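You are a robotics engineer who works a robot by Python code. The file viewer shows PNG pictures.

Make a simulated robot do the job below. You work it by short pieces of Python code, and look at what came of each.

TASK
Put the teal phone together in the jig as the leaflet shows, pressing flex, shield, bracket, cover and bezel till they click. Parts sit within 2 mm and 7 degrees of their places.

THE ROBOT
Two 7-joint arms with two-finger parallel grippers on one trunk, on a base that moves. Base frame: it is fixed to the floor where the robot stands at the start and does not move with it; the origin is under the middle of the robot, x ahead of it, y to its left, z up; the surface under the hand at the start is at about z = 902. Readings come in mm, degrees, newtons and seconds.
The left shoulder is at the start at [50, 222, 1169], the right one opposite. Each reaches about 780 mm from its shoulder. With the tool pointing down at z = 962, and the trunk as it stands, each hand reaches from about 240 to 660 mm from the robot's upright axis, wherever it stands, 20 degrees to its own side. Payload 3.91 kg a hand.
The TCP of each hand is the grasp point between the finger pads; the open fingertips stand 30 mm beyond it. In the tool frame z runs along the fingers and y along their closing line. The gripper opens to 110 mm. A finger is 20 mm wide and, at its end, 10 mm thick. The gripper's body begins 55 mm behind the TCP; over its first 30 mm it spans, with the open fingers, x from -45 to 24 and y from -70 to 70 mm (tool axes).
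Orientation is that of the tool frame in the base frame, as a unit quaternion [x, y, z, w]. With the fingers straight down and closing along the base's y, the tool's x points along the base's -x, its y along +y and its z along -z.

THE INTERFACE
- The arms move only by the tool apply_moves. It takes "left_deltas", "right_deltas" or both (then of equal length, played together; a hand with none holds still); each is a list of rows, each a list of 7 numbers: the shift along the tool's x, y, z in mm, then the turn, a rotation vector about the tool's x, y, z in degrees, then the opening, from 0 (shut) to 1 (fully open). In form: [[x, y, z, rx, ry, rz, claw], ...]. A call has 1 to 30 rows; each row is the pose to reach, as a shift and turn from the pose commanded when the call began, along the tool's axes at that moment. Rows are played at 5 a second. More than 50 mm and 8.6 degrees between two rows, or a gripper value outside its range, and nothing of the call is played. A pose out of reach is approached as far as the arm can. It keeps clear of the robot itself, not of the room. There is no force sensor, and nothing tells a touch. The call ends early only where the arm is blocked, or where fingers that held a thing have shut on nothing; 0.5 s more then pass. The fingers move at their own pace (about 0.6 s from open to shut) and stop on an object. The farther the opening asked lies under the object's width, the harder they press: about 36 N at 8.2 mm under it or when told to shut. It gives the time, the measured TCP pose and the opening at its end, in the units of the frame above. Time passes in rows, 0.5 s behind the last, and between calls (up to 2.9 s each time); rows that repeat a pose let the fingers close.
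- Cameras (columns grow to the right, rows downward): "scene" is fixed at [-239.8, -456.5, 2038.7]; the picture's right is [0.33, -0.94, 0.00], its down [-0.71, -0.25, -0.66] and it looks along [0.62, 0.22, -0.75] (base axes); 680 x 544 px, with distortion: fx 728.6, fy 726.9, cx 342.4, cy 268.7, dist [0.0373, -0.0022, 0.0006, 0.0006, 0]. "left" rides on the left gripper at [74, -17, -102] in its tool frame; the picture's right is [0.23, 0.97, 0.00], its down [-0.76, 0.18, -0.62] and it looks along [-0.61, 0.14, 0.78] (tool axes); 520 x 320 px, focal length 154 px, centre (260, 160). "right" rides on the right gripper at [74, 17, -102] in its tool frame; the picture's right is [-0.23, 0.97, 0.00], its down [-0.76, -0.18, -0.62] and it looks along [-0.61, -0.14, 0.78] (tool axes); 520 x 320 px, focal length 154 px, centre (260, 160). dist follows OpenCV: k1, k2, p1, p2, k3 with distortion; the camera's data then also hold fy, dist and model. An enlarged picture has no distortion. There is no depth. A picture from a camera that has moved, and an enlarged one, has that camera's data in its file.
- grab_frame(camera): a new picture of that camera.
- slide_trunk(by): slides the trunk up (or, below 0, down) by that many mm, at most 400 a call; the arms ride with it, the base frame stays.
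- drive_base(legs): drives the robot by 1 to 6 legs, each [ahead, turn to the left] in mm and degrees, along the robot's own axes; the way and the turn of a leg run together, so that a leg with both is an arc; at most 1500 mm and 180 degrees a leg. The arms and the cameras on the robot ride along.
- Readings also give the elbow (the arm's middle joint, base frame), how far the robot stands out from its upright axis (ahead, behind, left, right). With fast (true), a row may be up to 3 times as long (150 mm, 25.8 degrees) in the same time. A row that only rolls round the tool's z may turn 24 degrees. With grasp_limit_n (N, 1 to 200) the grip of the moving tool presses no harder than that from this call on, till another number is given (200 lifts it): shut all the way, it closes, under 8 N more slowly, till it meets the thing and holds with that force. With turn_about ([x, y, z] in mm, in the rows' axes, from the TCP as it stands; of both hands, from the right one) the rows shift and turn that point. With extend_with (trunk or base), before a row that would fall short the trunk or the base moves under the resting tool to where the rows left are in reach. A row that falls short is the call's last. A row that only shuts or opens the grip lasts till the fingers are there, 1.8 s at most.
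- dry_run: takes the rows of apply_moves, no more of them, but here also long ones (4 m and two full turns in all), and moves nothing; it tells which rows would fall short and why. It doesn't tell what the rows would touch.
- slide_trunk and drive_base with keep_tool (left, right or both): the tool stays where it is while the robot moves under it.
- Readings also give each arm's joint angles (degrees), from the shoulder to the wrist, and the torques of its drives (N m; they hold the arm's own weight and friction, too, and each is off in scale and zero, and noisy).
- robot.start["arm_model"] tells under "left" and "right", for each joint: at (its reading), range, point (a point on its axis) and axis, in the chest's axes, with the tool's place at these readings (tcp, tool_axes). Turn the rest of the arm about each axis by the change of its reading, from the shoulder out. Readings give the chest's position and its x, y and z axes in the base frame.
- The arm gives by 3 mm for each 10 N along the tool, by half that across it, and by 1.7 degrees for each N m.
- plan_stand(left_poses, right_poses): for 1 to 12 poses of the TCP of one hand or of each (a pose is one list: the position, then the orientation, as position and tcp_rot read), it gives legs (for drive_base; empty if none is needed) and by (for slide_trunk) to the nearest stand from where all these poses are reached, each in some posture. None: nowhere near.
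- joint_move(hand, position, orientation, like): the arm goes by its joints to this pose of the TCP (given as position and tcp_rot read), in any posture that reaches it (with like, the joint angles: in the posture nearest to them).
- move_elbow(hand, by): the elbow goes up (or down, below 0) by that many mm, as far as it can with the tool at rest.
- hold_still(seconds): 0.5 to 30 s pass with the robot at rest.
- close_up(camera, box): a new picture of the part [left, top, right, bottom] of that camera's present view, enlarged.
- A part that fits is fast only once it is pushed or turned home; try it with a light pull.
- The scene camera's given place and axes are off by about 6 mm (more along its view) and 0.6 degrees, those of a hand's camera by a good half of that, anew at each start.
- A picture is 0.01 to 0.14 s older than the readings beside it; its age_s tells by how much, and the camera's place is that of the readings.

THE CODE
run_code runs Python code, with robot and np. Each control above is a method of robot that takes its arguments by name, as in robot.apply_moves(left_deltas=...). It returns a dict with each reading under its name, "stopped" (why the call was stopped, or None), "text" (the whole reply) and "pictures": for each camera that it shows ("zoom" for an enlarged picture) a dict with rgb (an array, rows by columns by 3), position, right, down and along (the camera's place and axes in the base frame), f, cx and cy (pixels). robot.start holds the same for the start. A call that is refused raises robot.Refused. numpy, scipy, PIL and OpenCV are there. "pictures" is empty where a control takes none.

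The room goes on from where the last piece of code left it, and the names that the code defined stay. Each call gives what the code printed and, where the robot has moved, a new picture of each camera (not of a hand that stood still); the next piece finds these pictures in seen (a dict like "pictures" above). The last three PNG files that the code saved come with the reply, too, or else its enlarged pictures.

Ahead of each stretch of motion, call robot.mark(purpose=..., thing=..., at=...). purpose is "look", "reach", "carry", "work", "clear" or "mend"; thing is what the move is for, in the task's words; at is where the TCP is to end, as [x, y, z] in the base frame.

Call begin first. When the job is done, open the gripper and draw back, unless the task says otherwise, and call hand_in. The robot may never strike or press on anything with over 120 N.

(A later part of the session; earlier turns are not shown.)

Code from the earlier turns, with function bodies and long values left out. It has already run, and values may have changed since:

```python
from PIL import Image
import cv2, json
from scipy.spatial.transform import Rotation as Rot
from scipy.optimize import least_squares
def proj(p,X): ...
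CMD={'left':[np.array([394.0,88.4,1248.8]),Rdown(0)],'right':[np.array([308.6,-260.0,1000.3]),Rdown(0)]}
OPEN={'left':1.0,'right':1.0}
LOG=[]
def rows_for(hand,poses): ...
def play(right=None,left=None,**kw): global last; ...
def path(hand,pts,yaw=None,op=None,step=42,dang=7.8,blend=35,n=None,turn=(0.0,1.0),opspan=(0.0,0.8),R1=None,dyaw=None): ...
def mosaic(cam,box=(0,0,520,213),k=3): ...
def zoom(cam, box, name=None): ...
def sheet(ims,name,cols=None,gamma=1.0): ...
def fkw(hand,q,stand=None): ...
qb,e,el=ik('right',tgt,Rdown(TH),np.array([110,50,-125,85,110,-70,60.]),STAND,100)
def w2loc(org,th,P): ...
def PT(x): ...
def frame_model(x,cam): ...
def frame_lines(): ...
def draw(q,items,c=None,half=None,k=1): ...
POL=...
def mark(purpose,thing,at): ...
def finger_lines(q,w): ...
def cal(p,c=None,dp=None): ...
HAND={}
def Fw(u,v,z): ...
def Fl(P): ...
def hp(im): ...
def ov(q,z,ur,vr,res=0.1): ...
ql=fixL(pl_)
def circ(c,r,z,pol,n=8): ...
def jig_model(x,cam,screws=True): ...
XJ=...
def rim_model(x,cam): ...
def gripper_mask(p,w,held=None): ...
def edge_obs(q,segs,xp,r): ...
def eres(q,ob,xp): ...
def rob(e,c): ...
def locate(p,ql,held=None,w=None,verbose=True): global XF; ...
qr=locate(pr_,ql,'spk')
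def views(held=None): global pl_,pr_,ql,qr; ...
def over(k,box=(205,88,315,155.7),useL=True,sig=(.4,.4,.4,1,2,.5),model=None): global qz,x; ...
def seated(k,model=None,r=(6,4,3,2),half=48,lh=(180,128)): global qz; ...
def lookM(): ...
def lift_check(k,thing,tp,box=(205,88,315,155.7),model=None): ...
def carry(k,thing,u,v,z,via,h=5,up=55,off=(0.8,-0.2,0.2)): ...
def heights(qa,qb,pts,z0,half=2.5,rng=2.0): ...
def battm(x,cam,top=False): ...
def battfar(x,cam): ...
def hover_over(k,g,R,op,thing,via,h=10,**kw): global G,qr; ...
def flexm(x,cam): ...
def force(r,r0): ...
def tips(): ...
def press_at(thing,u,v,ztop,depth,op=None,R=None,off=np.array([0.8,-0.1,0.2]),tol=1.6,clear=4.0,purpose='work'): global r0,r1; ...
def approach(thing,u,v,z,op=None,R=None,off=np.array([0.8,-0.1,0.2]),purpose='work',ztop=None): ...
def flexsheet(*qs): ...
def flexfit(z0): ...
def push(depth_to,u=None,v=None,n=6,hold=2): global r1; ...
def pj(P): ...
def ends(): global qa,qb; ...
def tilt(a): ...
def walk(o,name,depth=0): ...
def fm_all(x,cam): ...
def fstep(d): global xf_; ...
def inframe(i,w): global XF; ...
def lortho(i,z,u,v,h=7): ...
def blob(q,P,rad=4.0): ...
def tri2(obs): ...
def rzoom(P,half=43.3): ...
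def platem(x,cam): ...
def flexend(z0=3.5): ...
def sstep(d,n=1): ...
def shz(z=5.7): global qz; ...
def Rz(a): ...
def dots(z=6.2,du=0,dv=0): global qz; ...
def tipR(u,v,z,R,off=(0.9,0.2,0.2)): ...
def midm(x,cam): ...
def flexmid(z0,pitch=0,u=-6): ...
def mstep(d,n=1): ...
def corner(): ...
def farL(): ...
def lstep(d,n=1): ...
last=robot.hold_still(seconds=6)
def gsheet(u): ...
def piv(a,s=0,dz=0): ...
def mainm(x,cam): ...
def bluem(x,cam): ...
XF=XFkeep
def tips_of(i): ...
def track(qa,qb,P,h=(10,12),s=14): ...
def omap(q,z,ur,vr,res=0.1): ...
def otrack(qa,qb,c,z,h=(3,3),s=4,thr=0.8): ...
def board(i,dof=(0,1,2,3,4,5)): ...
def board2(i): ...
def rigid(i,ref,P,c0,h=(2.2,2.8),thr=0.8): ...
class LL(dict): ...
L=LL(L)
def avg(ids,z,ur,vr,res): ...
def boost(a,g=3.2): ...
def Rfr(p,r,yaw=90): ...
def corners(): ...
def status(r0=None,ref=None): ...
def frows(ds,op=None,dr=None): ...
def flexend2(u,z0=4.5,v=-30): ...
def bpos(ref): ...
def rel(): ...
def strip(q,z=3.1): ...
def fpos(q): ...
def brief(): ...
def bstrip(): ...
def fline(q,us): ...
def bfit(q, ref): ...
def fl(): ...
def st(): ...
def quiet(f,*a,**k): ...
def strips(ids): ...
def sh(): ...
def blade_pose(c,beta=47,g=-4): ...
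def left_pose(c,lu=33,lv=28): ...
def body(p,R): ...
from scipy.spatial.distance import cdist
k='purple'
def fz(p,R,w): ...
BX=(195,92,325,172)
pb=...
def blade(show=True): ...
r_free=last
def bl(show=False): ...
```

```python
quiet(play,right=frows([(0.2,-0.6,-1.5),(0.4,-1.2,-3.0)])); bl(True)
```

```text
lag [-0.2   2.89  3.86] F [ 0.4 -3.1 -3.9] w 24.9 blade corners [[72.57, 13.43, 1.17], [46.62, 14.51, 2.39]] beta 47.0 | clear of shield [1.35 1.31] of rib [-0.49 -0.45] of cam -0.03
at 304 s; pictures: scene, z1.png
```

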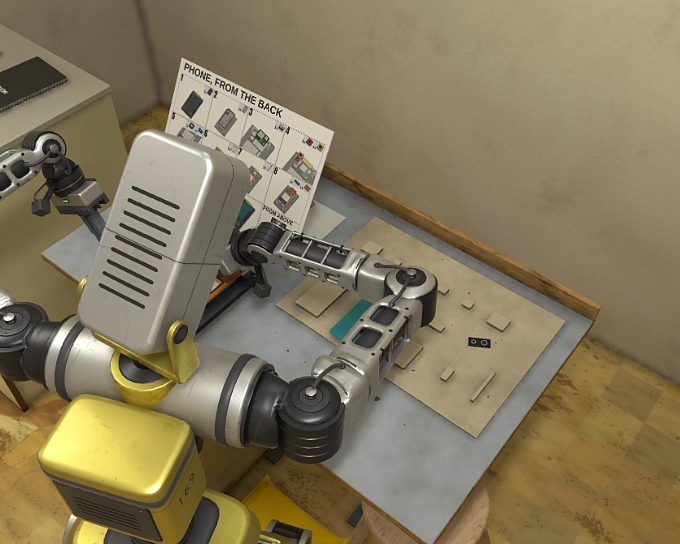

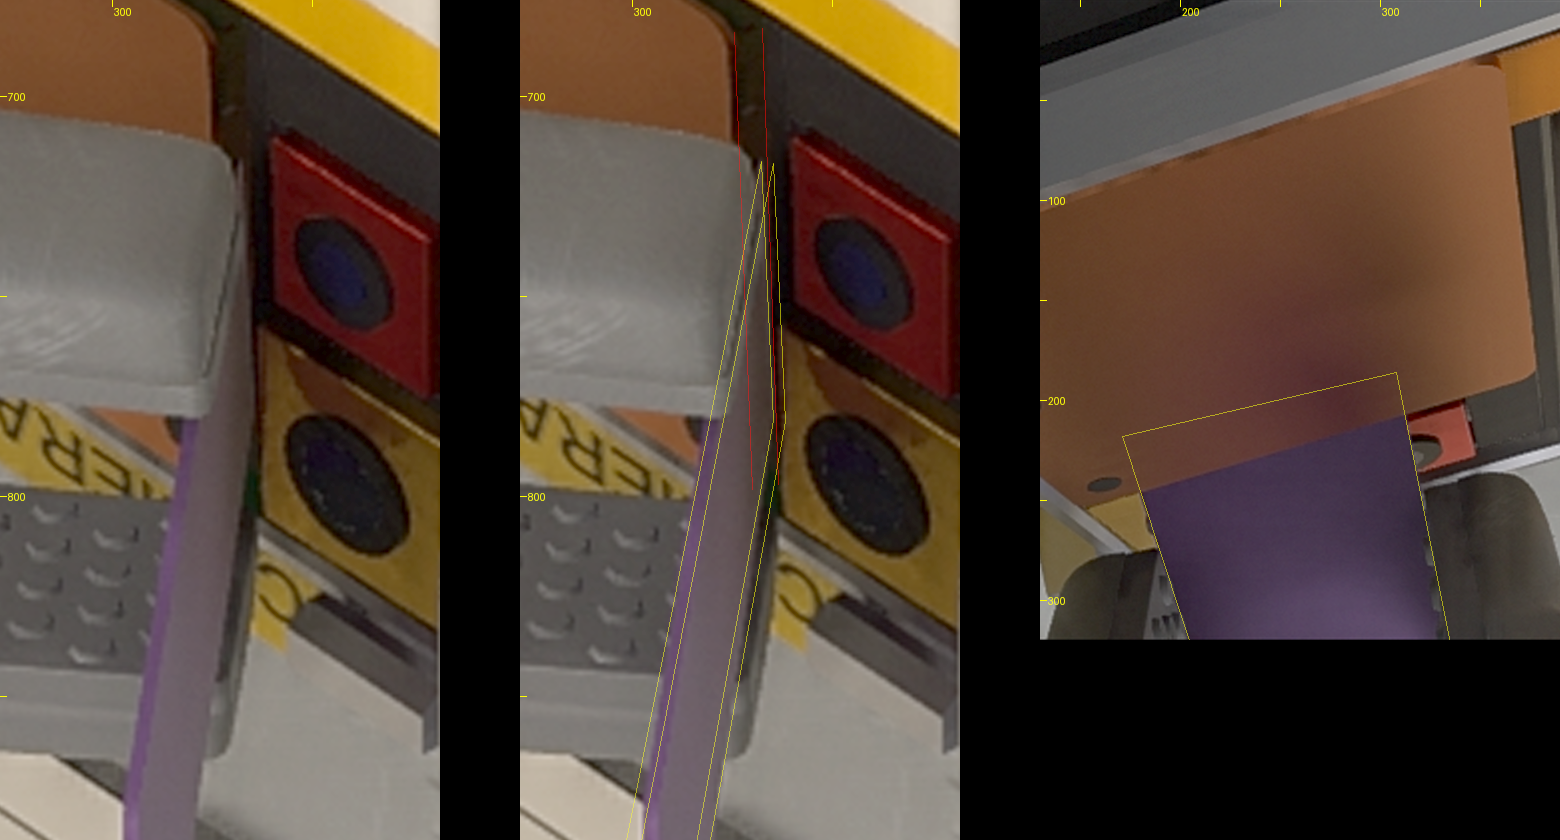

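```python
H0=(HAND[k][0].copy(),HAND[k][1].copy())
def hand_of(a,dz=0,dx=0):
    Ry=Rot.from_euler('y',a,degrees=True).as_matrix(); c=np.array([0,0,29.2]); return Ry@H0[0],Ry@(H0[1]-c)+c+[dx,0,dz]
def inpitch(verbose=True):
    qz=cal(zoom('right',BX)); Rh,th=HAND[k]
    # fit in the tool's own (flipped) frame, so that the bracket is near level
    F_=H0[0].T; q=dict(qz); q['position']=F_@qz['Rt'].T@(qz['position']-qz['tp'])
    for n in ('right','down','along'): q[n]=F_@qz['Rt'].T@qz[n]
    md=lambda x,cam:[((13,-29,0.8),(13,34,0.8),(-1,0,0),POL[k]),((-13,-31,0.8),(-13,-25,0.8),(1,0,0),POL[k]),((-9,35.5,0.8),(11,35.5,0.8),(0,-1,0),POL[k])]
    return qz
qz=cal(zoom('right',(195,105,325,185)))
pl=lambda H,z,q:[np.array([q['Rt']@(H[0]@[a*13,b*35.5,z]+H[1])+q['tp'] for a,b in ((1,1),(1,-1),(-1,-1),(-1,1),(1,1))])]
lz=zoom('left',(115,130,201.67,183.3)); lz.update({n:ql[n] for n in ('position','right','down','along')})
Z6=np.zeros(6)
sheet([draw(lz,[(Z6,pl(hand_of(a),0,qz)+pl(hand_of(a),0.8,qz),(255,255,0,110))],Fw(62,42,32),(55,150),2.6) for a in (0,2,3)]+[draw(qz,[(Z6,pl(hand_of(2),0.8,qz),(255,255,0,110))],(270,160),(110,160),2)],'z1.png',gamma=0.7)
```

```text
at 304 s; pictures: z1.png
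```

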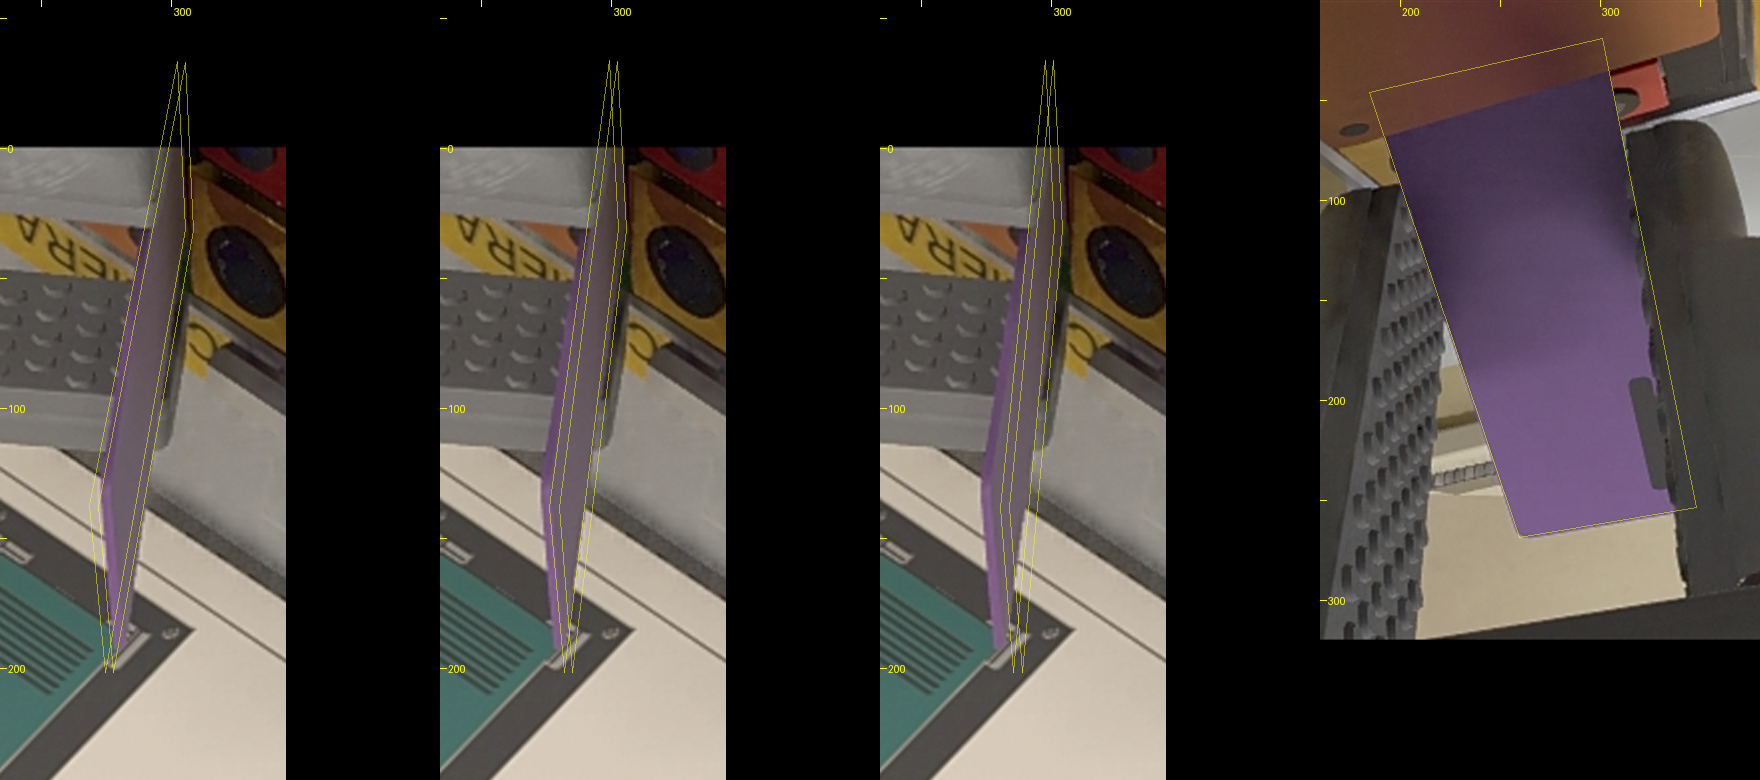

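```python
quiet(play,right=frows([(0,-1.3,-0.3),(0,-2.6,-0.9)])); bl(True)
```

```text
lag [0.03 2.89 2.68] F [ 0.7 -5.9 -5.3] w 24.9 blade corners [[72.93, 11.45, -0.86], [46.98, 12.58, 0.31]] beta 47.2 | clear of shield [1.26 1.3 ] of rib [-0.41 -0.44] of cam 0.06
at 305 s; pictures: scene, z1.png
```

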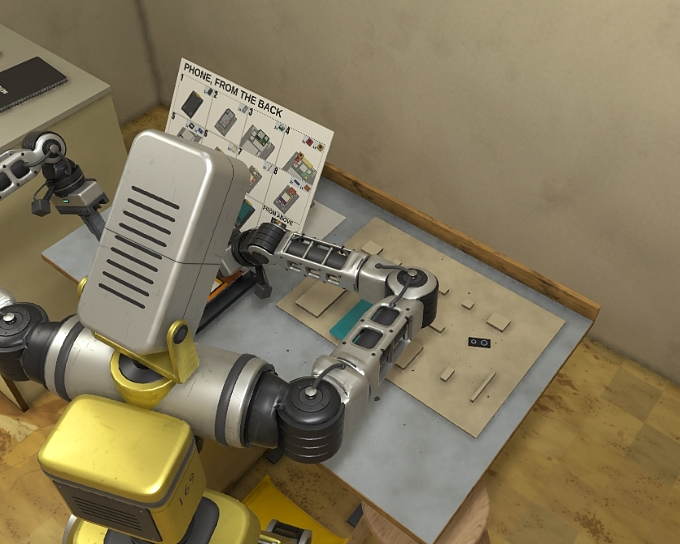

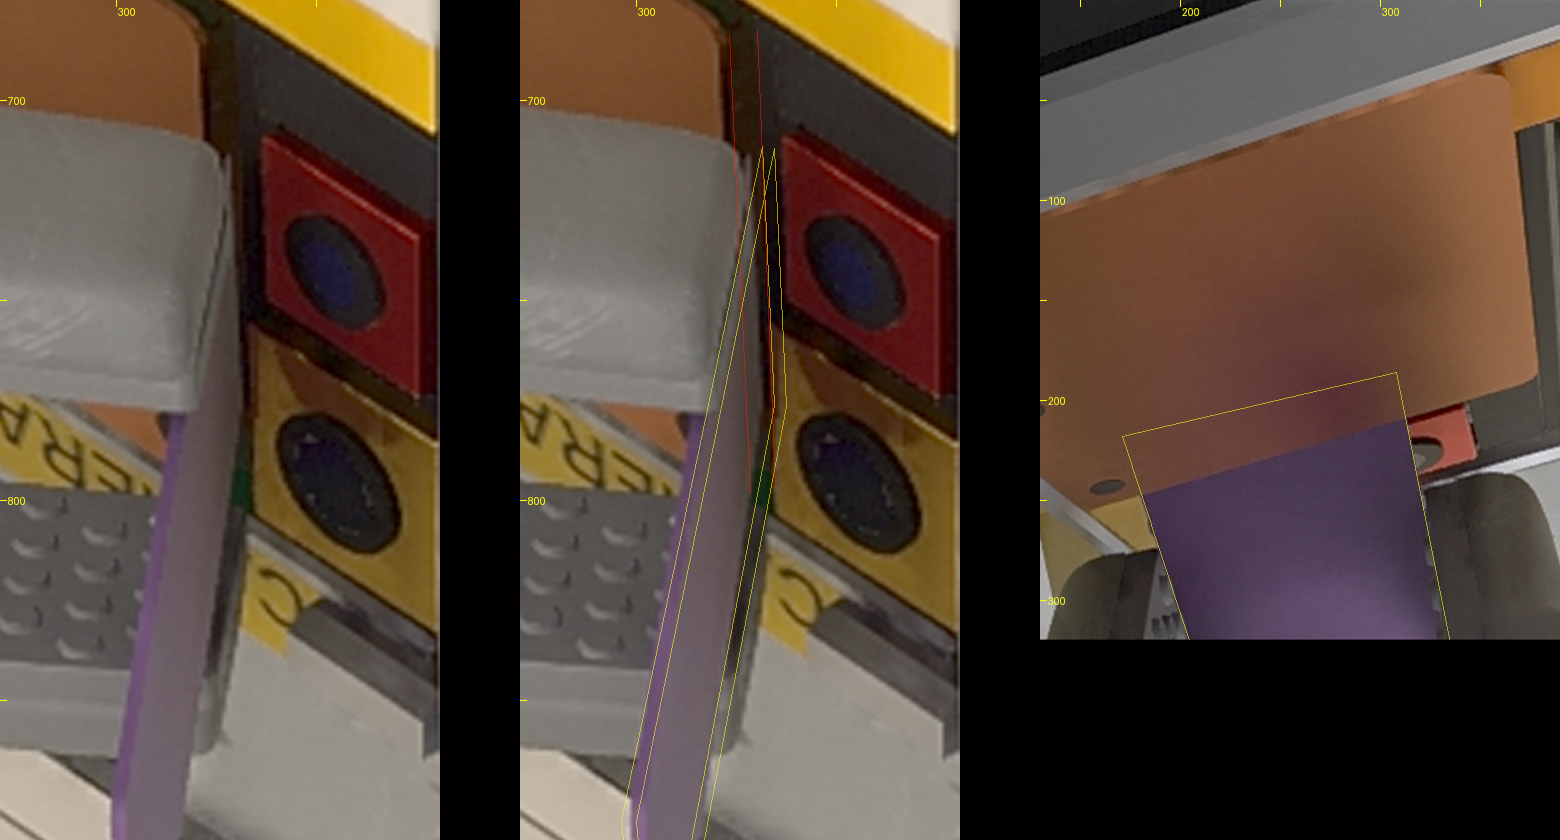

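```python
for _ in range(2): quiet(views,k)
blade(False); print('frame in jig',w2loc(XJ,XJ[3],XF[:3])[:2])
print('chest z range',min(r['chest position'][2] for *_,r in LOG[20:]),max(r['chest position'][2] for *_,r in LOG[20:]))
LHOME=[CMD['left'][0].copy(),CMD['left'][1]]; qlH=ql
lp=np.mean([r['left_position'] for *_,r in LOG[-40:]],0); lR=Rot.from_quat([r['left_tcp_rot'] for *_,r in LOG[-40:]]).mean()
print('left reading - cmd',lp-LHOME[0],(lR*LHOME[1].inv()).as_rotvec(degrees=True),'calibrated cam in tool',lR.inv().apply(ql['position']-lp))
pl_p,Rl_p=left_pose((-30,-29,3.1)); mark('mend','flex',pl_p)
pL=path('left',[LHOME[0]*0.5+(pl_p+[0,0,50])*0.5-25*PT(XF)[0][:,0],pl_p+[0,0,45]-8*PT(XF)[0][:,0],pl_p+[0,0,17]],R1=Rl_p,turn=(0,0.6),blend=35,step=30,dang=7)+[(pl_p+[0,0,14],Rl_p,OPEN['left'])]
pR,RR=CMD['right']
print([round(cdist(body(pR,RR),body(p,R)).min()) for p,R,o in pL])
t=robot.dry_run(left_deltas=rows_for('left',pL))['text']; print(t)
```

```text
blade corners [[72.57, 11.77, -0.42], [46.62, 12.81, 0.88]] beta 47.3 | clear of shield [1.19 1.08] of rib [-0.34 -0.23] of cam 0.15
frame in jig [ 0.48 -0.63]
chest z range 1165.4 1171.6
left reading - cmd [-1.71 -0.62 -0.55] [ 0.07  0.13 -0.1 ] calibrated cam in tool [ 74.67  -9.98 -98.35]
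[178, 161, 140, 122, 107, 92, 72, 52, 36, 27, 25, 25]
every row is in reach
at 305 s; pictures: scene, 3387_zoom.png, 3388_zoom.png, 3389_zoom.png
```

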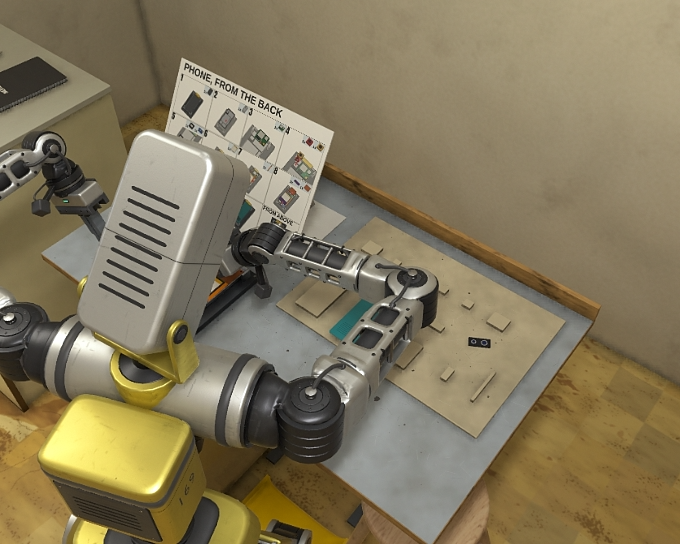

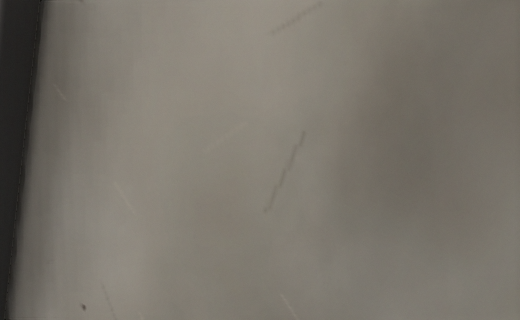

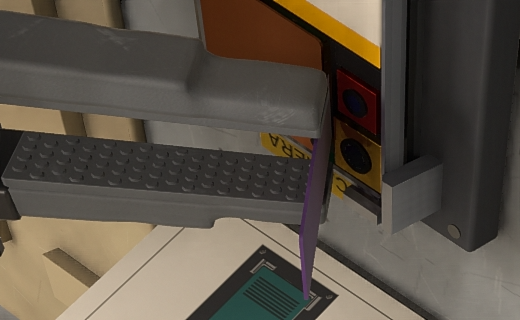

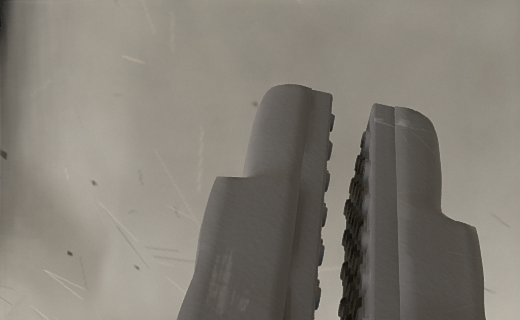

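```python
qq={'Rt':lR.as_matrix(),'tp':lp}
im0=draw(ql,[finger_lines(qq,3.7)],lp+lR.apply([5,0,25]),(130,110),2) if proj(ql,lp+lR.apply([5,0,25]))[0]<500 else None
lz=zoom('left',(216.7,110,303.3,163.3)); lz.update({n:ql[n] for n in ('position','right','down','along')}); im0=draw(lz,[finger_lines(qq,3.7)],k=1.5)
n=len(pL); rr=frows([(0,-0.8*min(1,(i+1)/4),-1.2*min(1,(i+1)/4)) for i in range(n)])
play(right=rr,left=pL); l_free=last
print(PT(XF)[0].T@force(last,r_free))
a=zoom('left',(150,50,370,185.4)); b=zoom('right',(260,0,520,160)); c=zoom('right',(205,70,315,137.7))
sheet([im0]+[np.array(Image.fromarray(p['rgb']).resize((780,480),Image.LANCZOS)) for p in (a,b,c)],'z1.png',cols=2,gamma=0.7)
```

```text
right t 307.6 pos [617.4 110.4 964.8] cmd [617.15 107.34 960.12] yaw 68.45 (cmd 68.08) tilt [13.9  40.18] w 24.9 stop None
   q [81.0, 18.7, -93.9, 97.1, 67.9, -37.8, 21.0] tau [9.02, 1.75, 2.46, 0.68, 0.26, -1.18, 0.1] elb [509.8, -302.0, 1124.9]
left t 307.6 pos [511.1 115.4 976.4] cmd [514.19 114.46 978.08] yaw -19.28 (cmd -19.26) tilt [ 22.02 -31.6 ] w 4.7 stop None
   q [78.0, 68.7, -90.5, 139.5, -114.7, 45.2, -116.1] tau [9.23, 1.56, 4.85, 1.0, -0.14, -0.57, -0.06] elb [316.3, 478.0, 1139.8]
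[-0.37 -5.83 -6.36]
at 308 s; pictures: scene, left, z1.png
```

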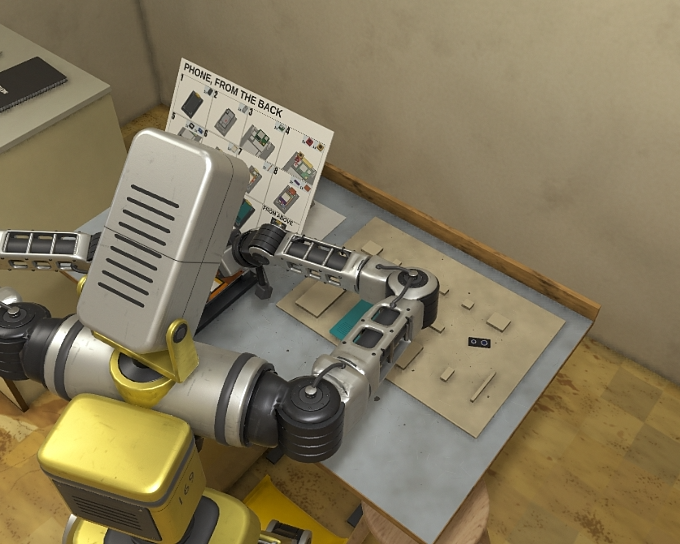

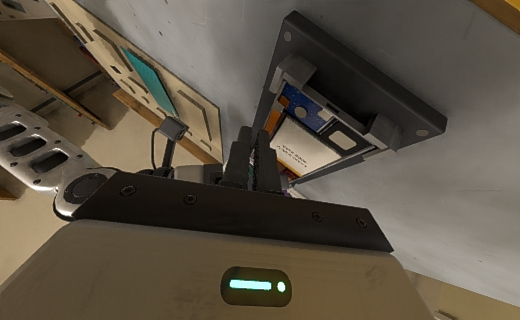

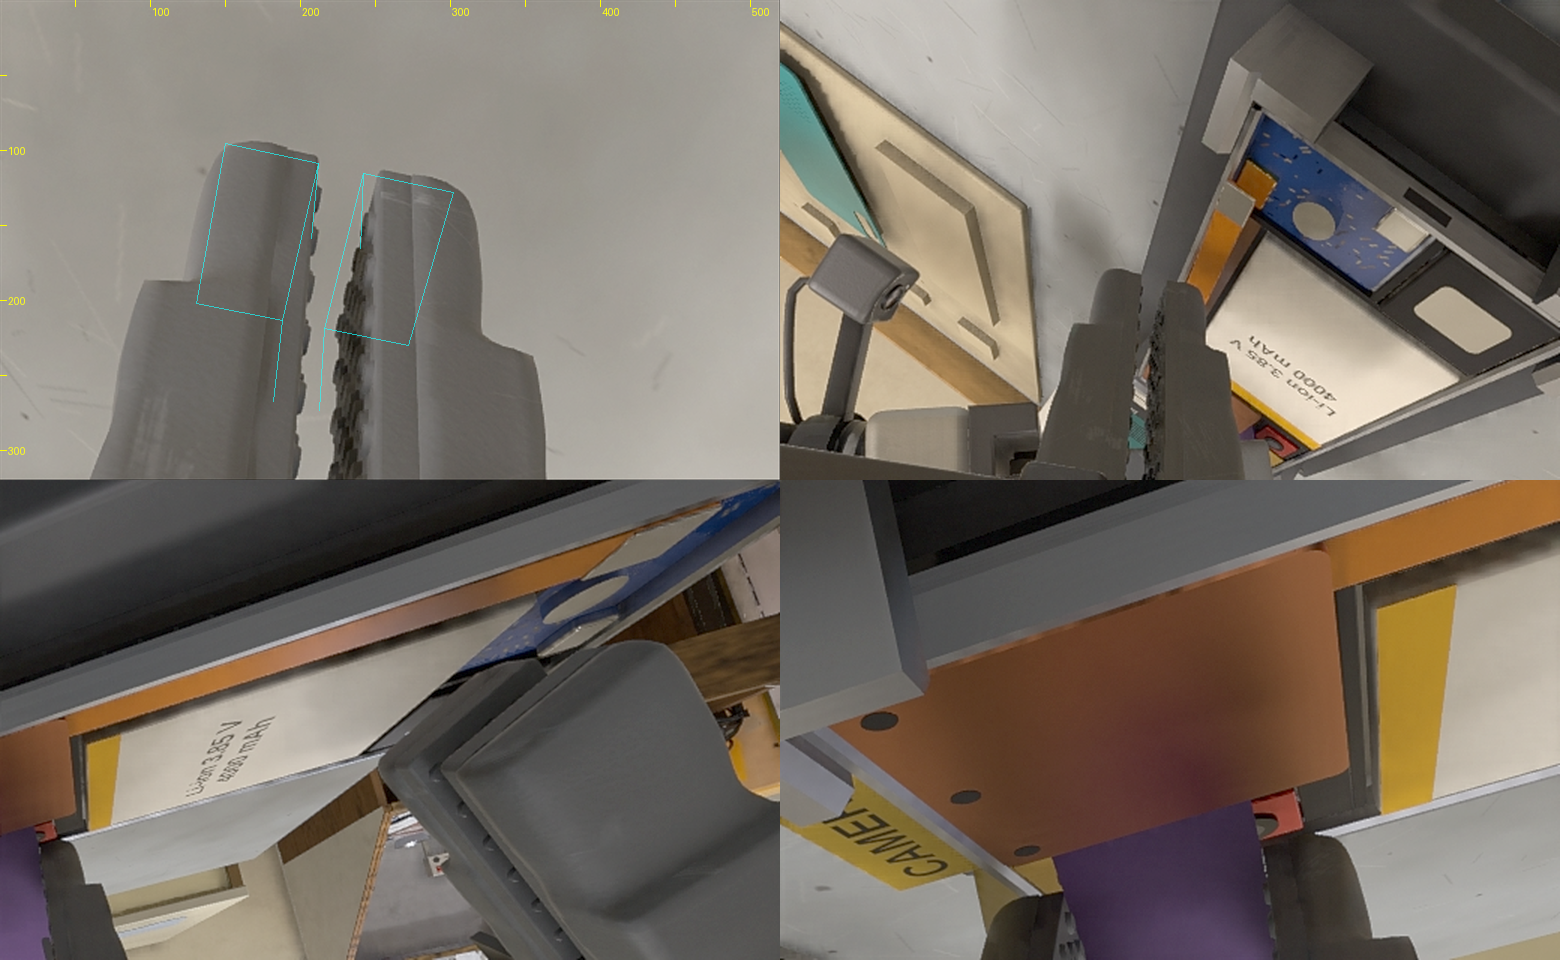

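```python
Rc0=np.c_[qlH['right'],qlH['down'],qlH['along']]; LRT=Rc0.T@lR.as_matrix(); LT=Rc0.T@(lp+lR.apply([0.3,0.6,0])-qlH['position'])
def camq(p,pos,Rc): q=dict(p); q.update(position=pos,right=Rc[:,0],down=Rc[:,1],along=Rc[:,2]); q['Rt']=Rc@LRT; q['tp']=pos+Rc@LT; return q
def locL(box=(216.7,0,476.7,213),rs=(12,8,5,3,2),mask=True):
    p=mosaic('left',box,4); Rt=Rot.from_quat(last['left_tcp_rot']).as_matrix(); Rc=Rt@LRT.T; pos=np.array(last['left_position'])-Rc@LT
    q=camq(p,pos,Rc); H,W=p['rgb'].shape[:2]; m=np.ones((H,W),np.uint8)
    for P in ([(a*12,s*b,z) for a in (1,-1) for s in (1,-1) for b,z in ((14,32),(19,18),(20,-55))],[(a,b*85,-53) for a in (26,-45) for b in (1,-1)]):
        cv2.fillConvexPoly(m,cv2.convexHull(np.clip(proj(q,np.array(P,float)@q['Rt'].T+q['tp']),-5000,5000).astype(np.int32)),0)
    p['mask']=m; y=np.zeros(6); mk=lambda y:camq(p,pos+y[:3],Rot.from_rotvec(y[3:],degrees=True).as_matrix()@Rc)
    for r in rs:
        q=mk(y); c=Fl(q['position']); oj=edge_obs(q,jig_model(XJ,None),XJ,r); of=edge_obs(q,frame_model(XF,c)+rim_model(XF,c),XF,r); cc=max(0.4,r/5)
        f=lambda y:np.r_[rob(eres(mk(y),oj,XJ),cc),rob(eres(mk(y),of,XF),cc),y/[1.5,1.5,1.5,.25,.25,.25]]
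        y=least_squares(f,y).x
    q=mk(y); print('left loc',y,[(len(e),round(float(np.median(np.abs(e))),2)) for e in (eres(q,oj,XJ),eres(q,of,XF))],'low corner',Fl(q['tp']+q['Rt']@[9.8,12.3,30.3]),'lag',PT(XF)[0].T@(q['tp']-CMD['left'][0]))
    return q
def twov():
    global qL,qb
    qL=locL(); b=zoom('right',(300,0,473.3,106.7)); qb=dict(b); qb.update({n:qr[n] for n in ('position','right','down','along')})
    it=[(XF,frame_lines(),(255,0,0,110)),finger_lines(qL,3.7)]
    sheet([draw(qL,it,Fw(-50,-15,4),(195,160),2),draw(qb,it,k=1.5)],'z1.png',gamma=0.7)
twov()
```

```text
left loc [-0.11 -0.36  1.16  0.14 -0.03  0.06] [(81, 0.21), (56, 0.18)] low corner [-33.21 -28.92  16.36] lag [-3.21 -0.27 -0.59]
at 308 s; pictures: z1.png
```

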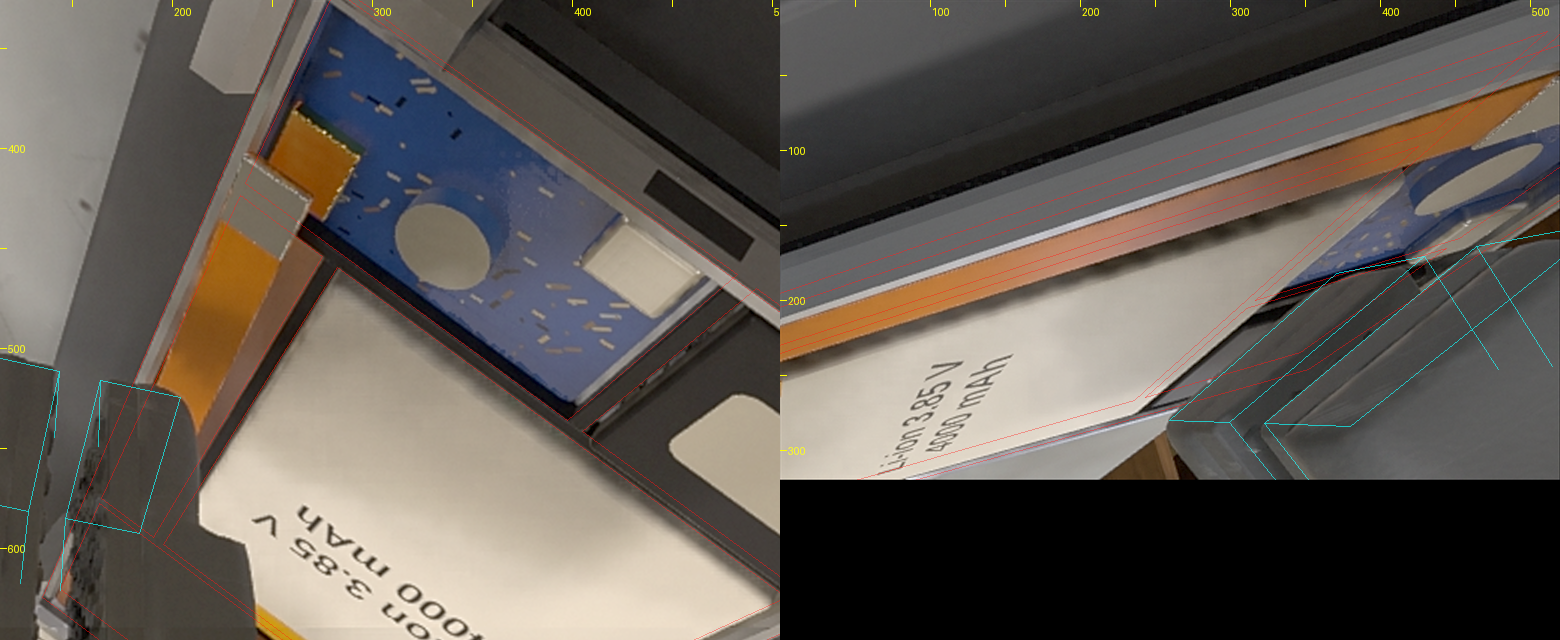

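```python
def lrows(ds):
    p,R=CMD['left']; RF=PT(XF)[0]; return [(p+RF@np.array(d,float),R,OPEN['left']) for d in ds]
def lforce(r,r0):
    q=np.array(r['left_joint angles']); J=np.array([(fkw('left',q+np.eye(7)[i]*0.01)[0]-fkw('left',q)[0])/np.radians(0.01)/1000 for i in range(7)])
    return PT(XF)[0].T@np.linalg.lstsq(J,np.array(r['left_joint torques'])-np.array(r0['left_joint torques']),rcond=None)[0]
mark('work','flex',pl_p)
quiet(play,left=lrows([(2,-0.4,-4),(3.6,-0.7,-8),(4,-0.8,-10),(4,-0.8,-10.8)])); l_free=last; twov(); qL0=qL; qb0=qb
```

```text
left loc [-0.24  0.43  0.64  0.14 -0.02 -0.08] [(63, 0.18), (50, 0.17)] low corner [-28.65 -29.49   5.72] lag [-2.62 -0.08 -0.42]
at 309 s; pictures: scene, left, z1.png
```

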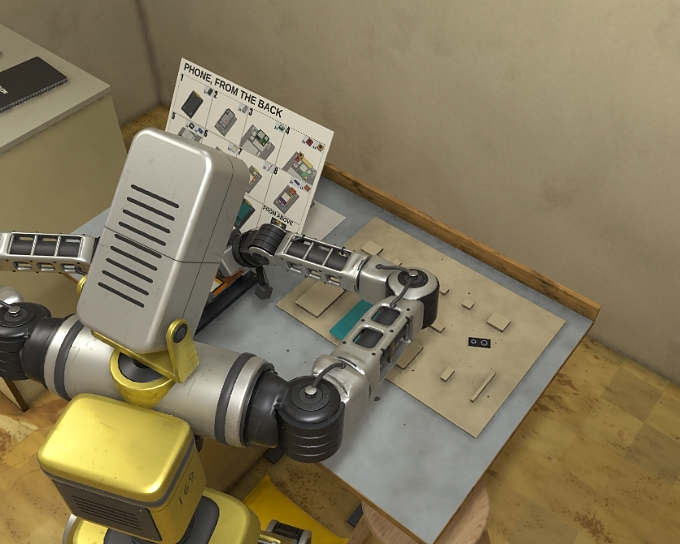

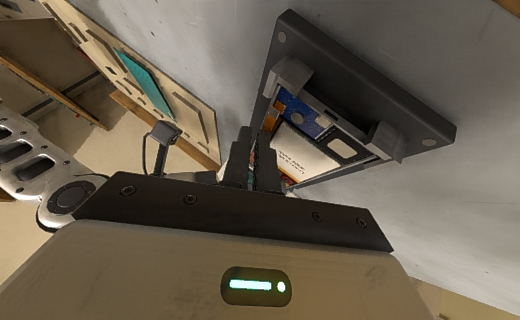

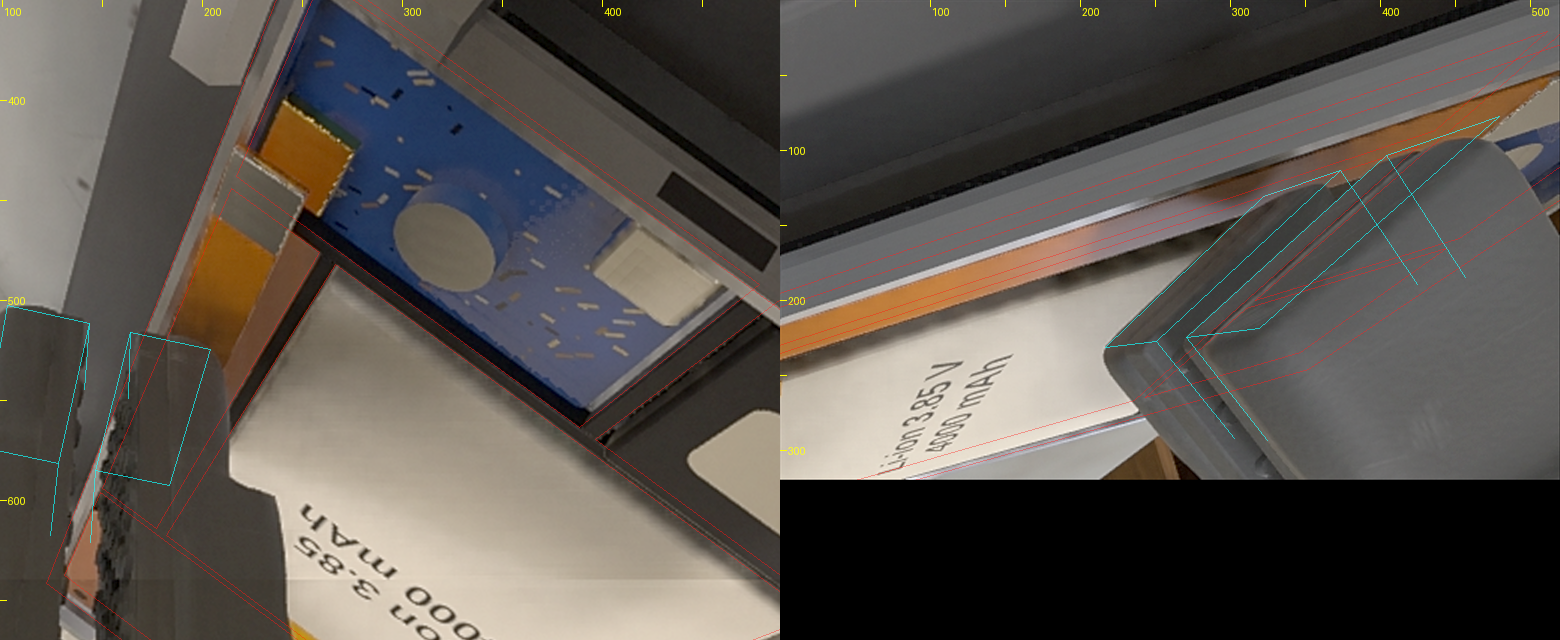

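```python
quiet(play,left=lrows([(0,0,-1.5),(0,0,-3),(0,0,-4.5)])); twov(); print('left F',lforce(last,l_free),'right F',PT(XF)[0].T@force(last,r_free))
```

```text
left loc [ 0.08 -0.68 -0.62  0.09 -0.23  0.08] [(69, 0.19), (49, 0.18)] low corner [-29.34 -30.11   3.11] lag [-3.44 -0.73  1.44]
left F [ 1.51 -2.7  -5.53] right F [-0.61 -5.71 -5.02]
at 310 s; pictures: scene, z1.png
```

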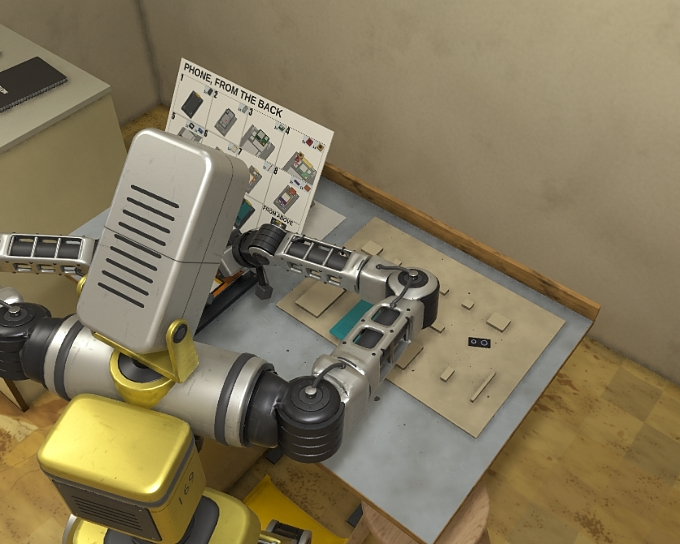

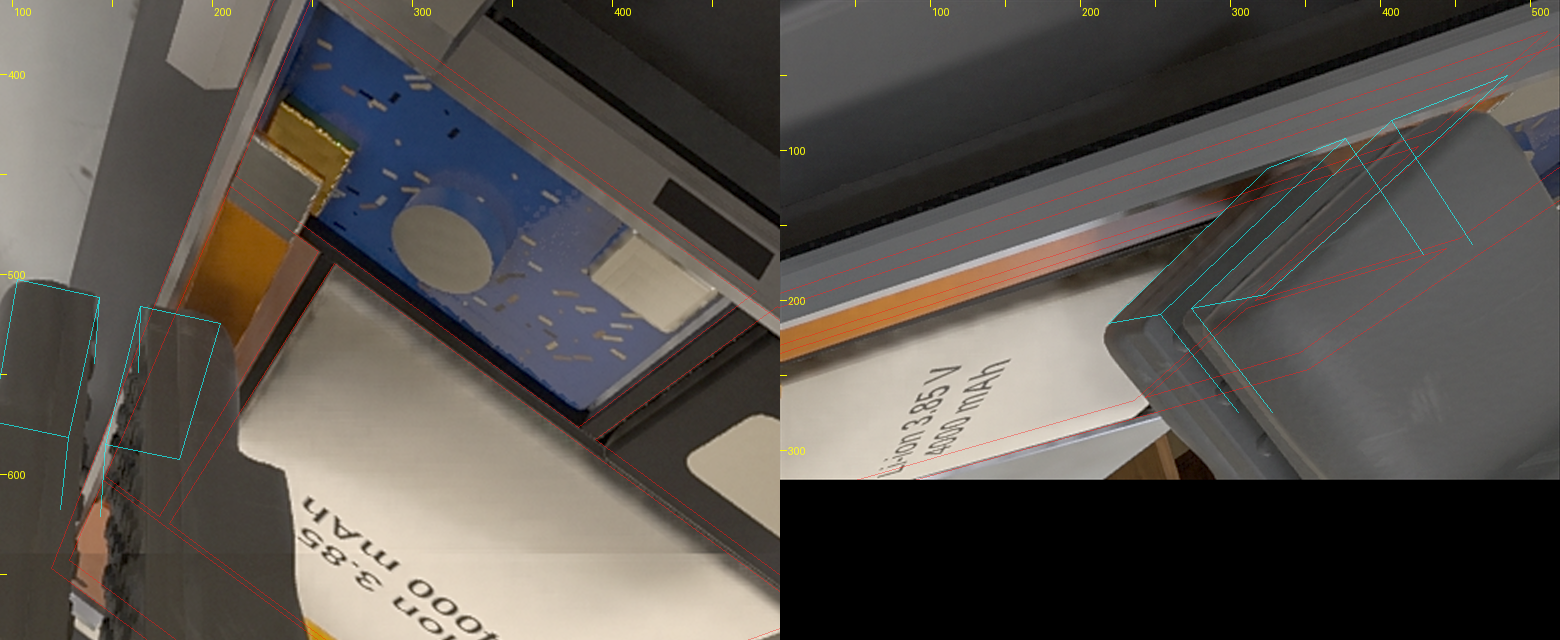

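```python
quiet(play,left=lrows([(0,0.5,-2),(0,1.0,-4),(0,1.2,-5)])); twov(); print('left F',lforce(last,l_free),'right F',PT(XF)[0].T@force(last,r_free)); qb1=qb
c2=zoom('right',(205,70,315,137.7)); sheet([np.array(Image.fromarray(p['rgb']).resize((780,480),Image.LANCZOS)) for p in (c,c2)],'z2.png',gamma=0.7)
```

```text
left loc [ 0.16 -1.04  0.5   0.2  -0.32  0.01] [(70, 0.26), (48, 0.29)] low corner [-29.24 -29.81   2.38] lag [-3.52 -1.44  5.64]
left F [  0.33   1.36 -11.28] right F [-1.04 -5.25 -5.14]
at 311 s; pictures: scene, z1.png, z2.png
```

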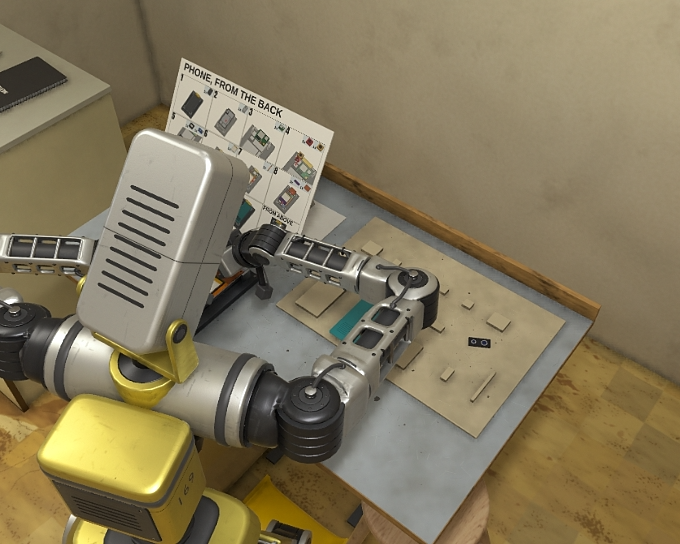

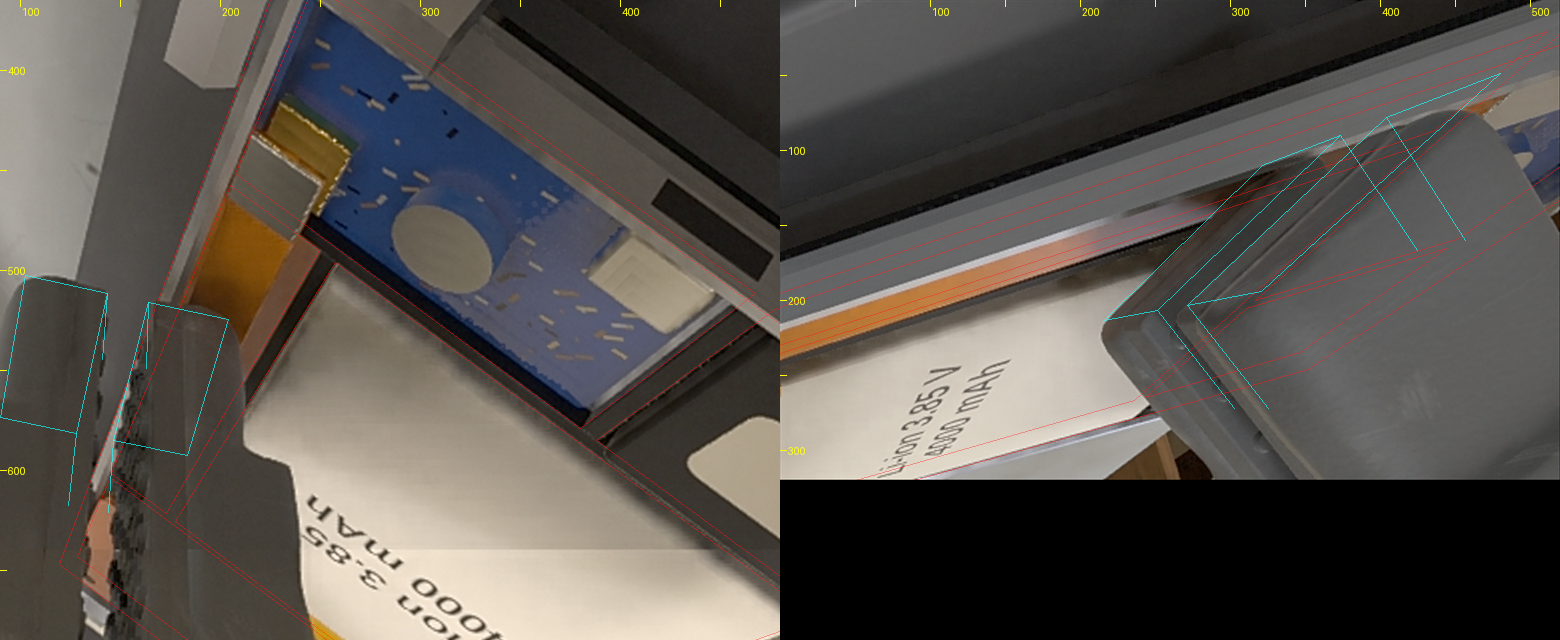

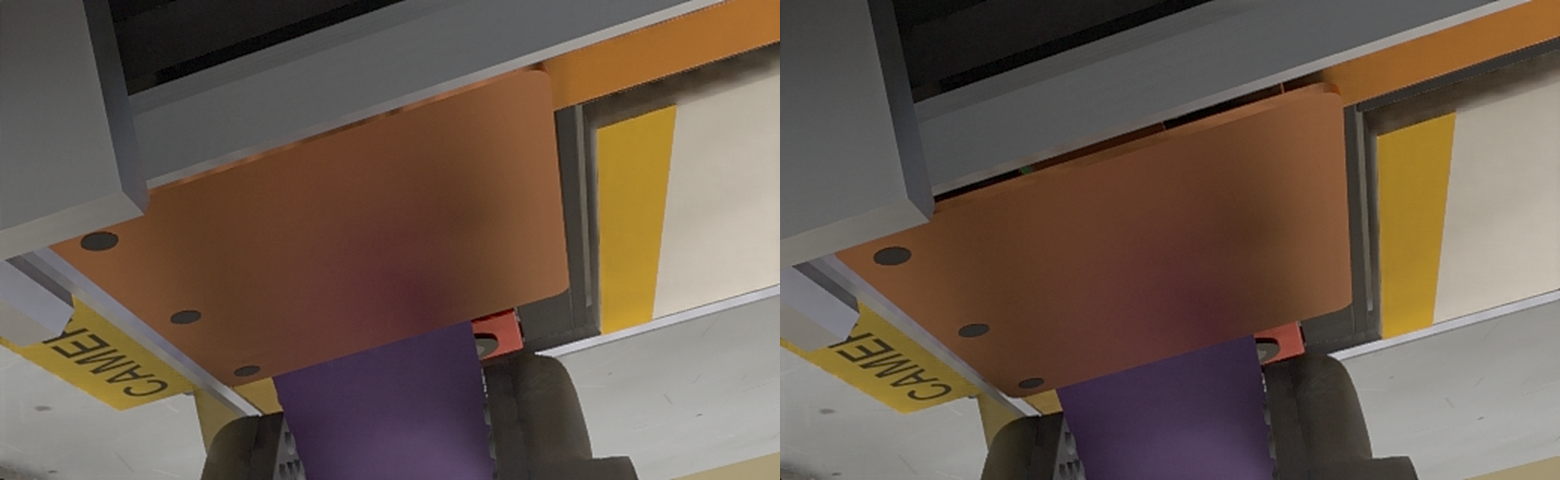

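```python
mark('clear','flex',pl_p+[0,0,8])
quiet(play,left=lrows([(0,-0.6,3),(0,-1.2,6.5),(0,-1.2,10),(0,-1.2,13)])); twov(); print('right F',PT(XF)[0].T@force(last,r_free))
c3=zoom('right',(205,70,315,137.7)); sheet([np.array(Image.fromarray(p['rgb']).resize((780,480),Image.LANCZOS)) for p in (c2,c3)],'z2.png',gamma=0.7)
```

```text
left loc [-0.06 -0.03  0.49  0.04 -0.12 -0.  ] [(61, 0.16), (55, 0.14)] low corner [-28.97 -30.74  10.92] lag [-2.84 -1.19  1.29]
right F [-0.09 -4.19 -5.82]
at 312 s; pictures: scene, left, z1.png, z2.png
```

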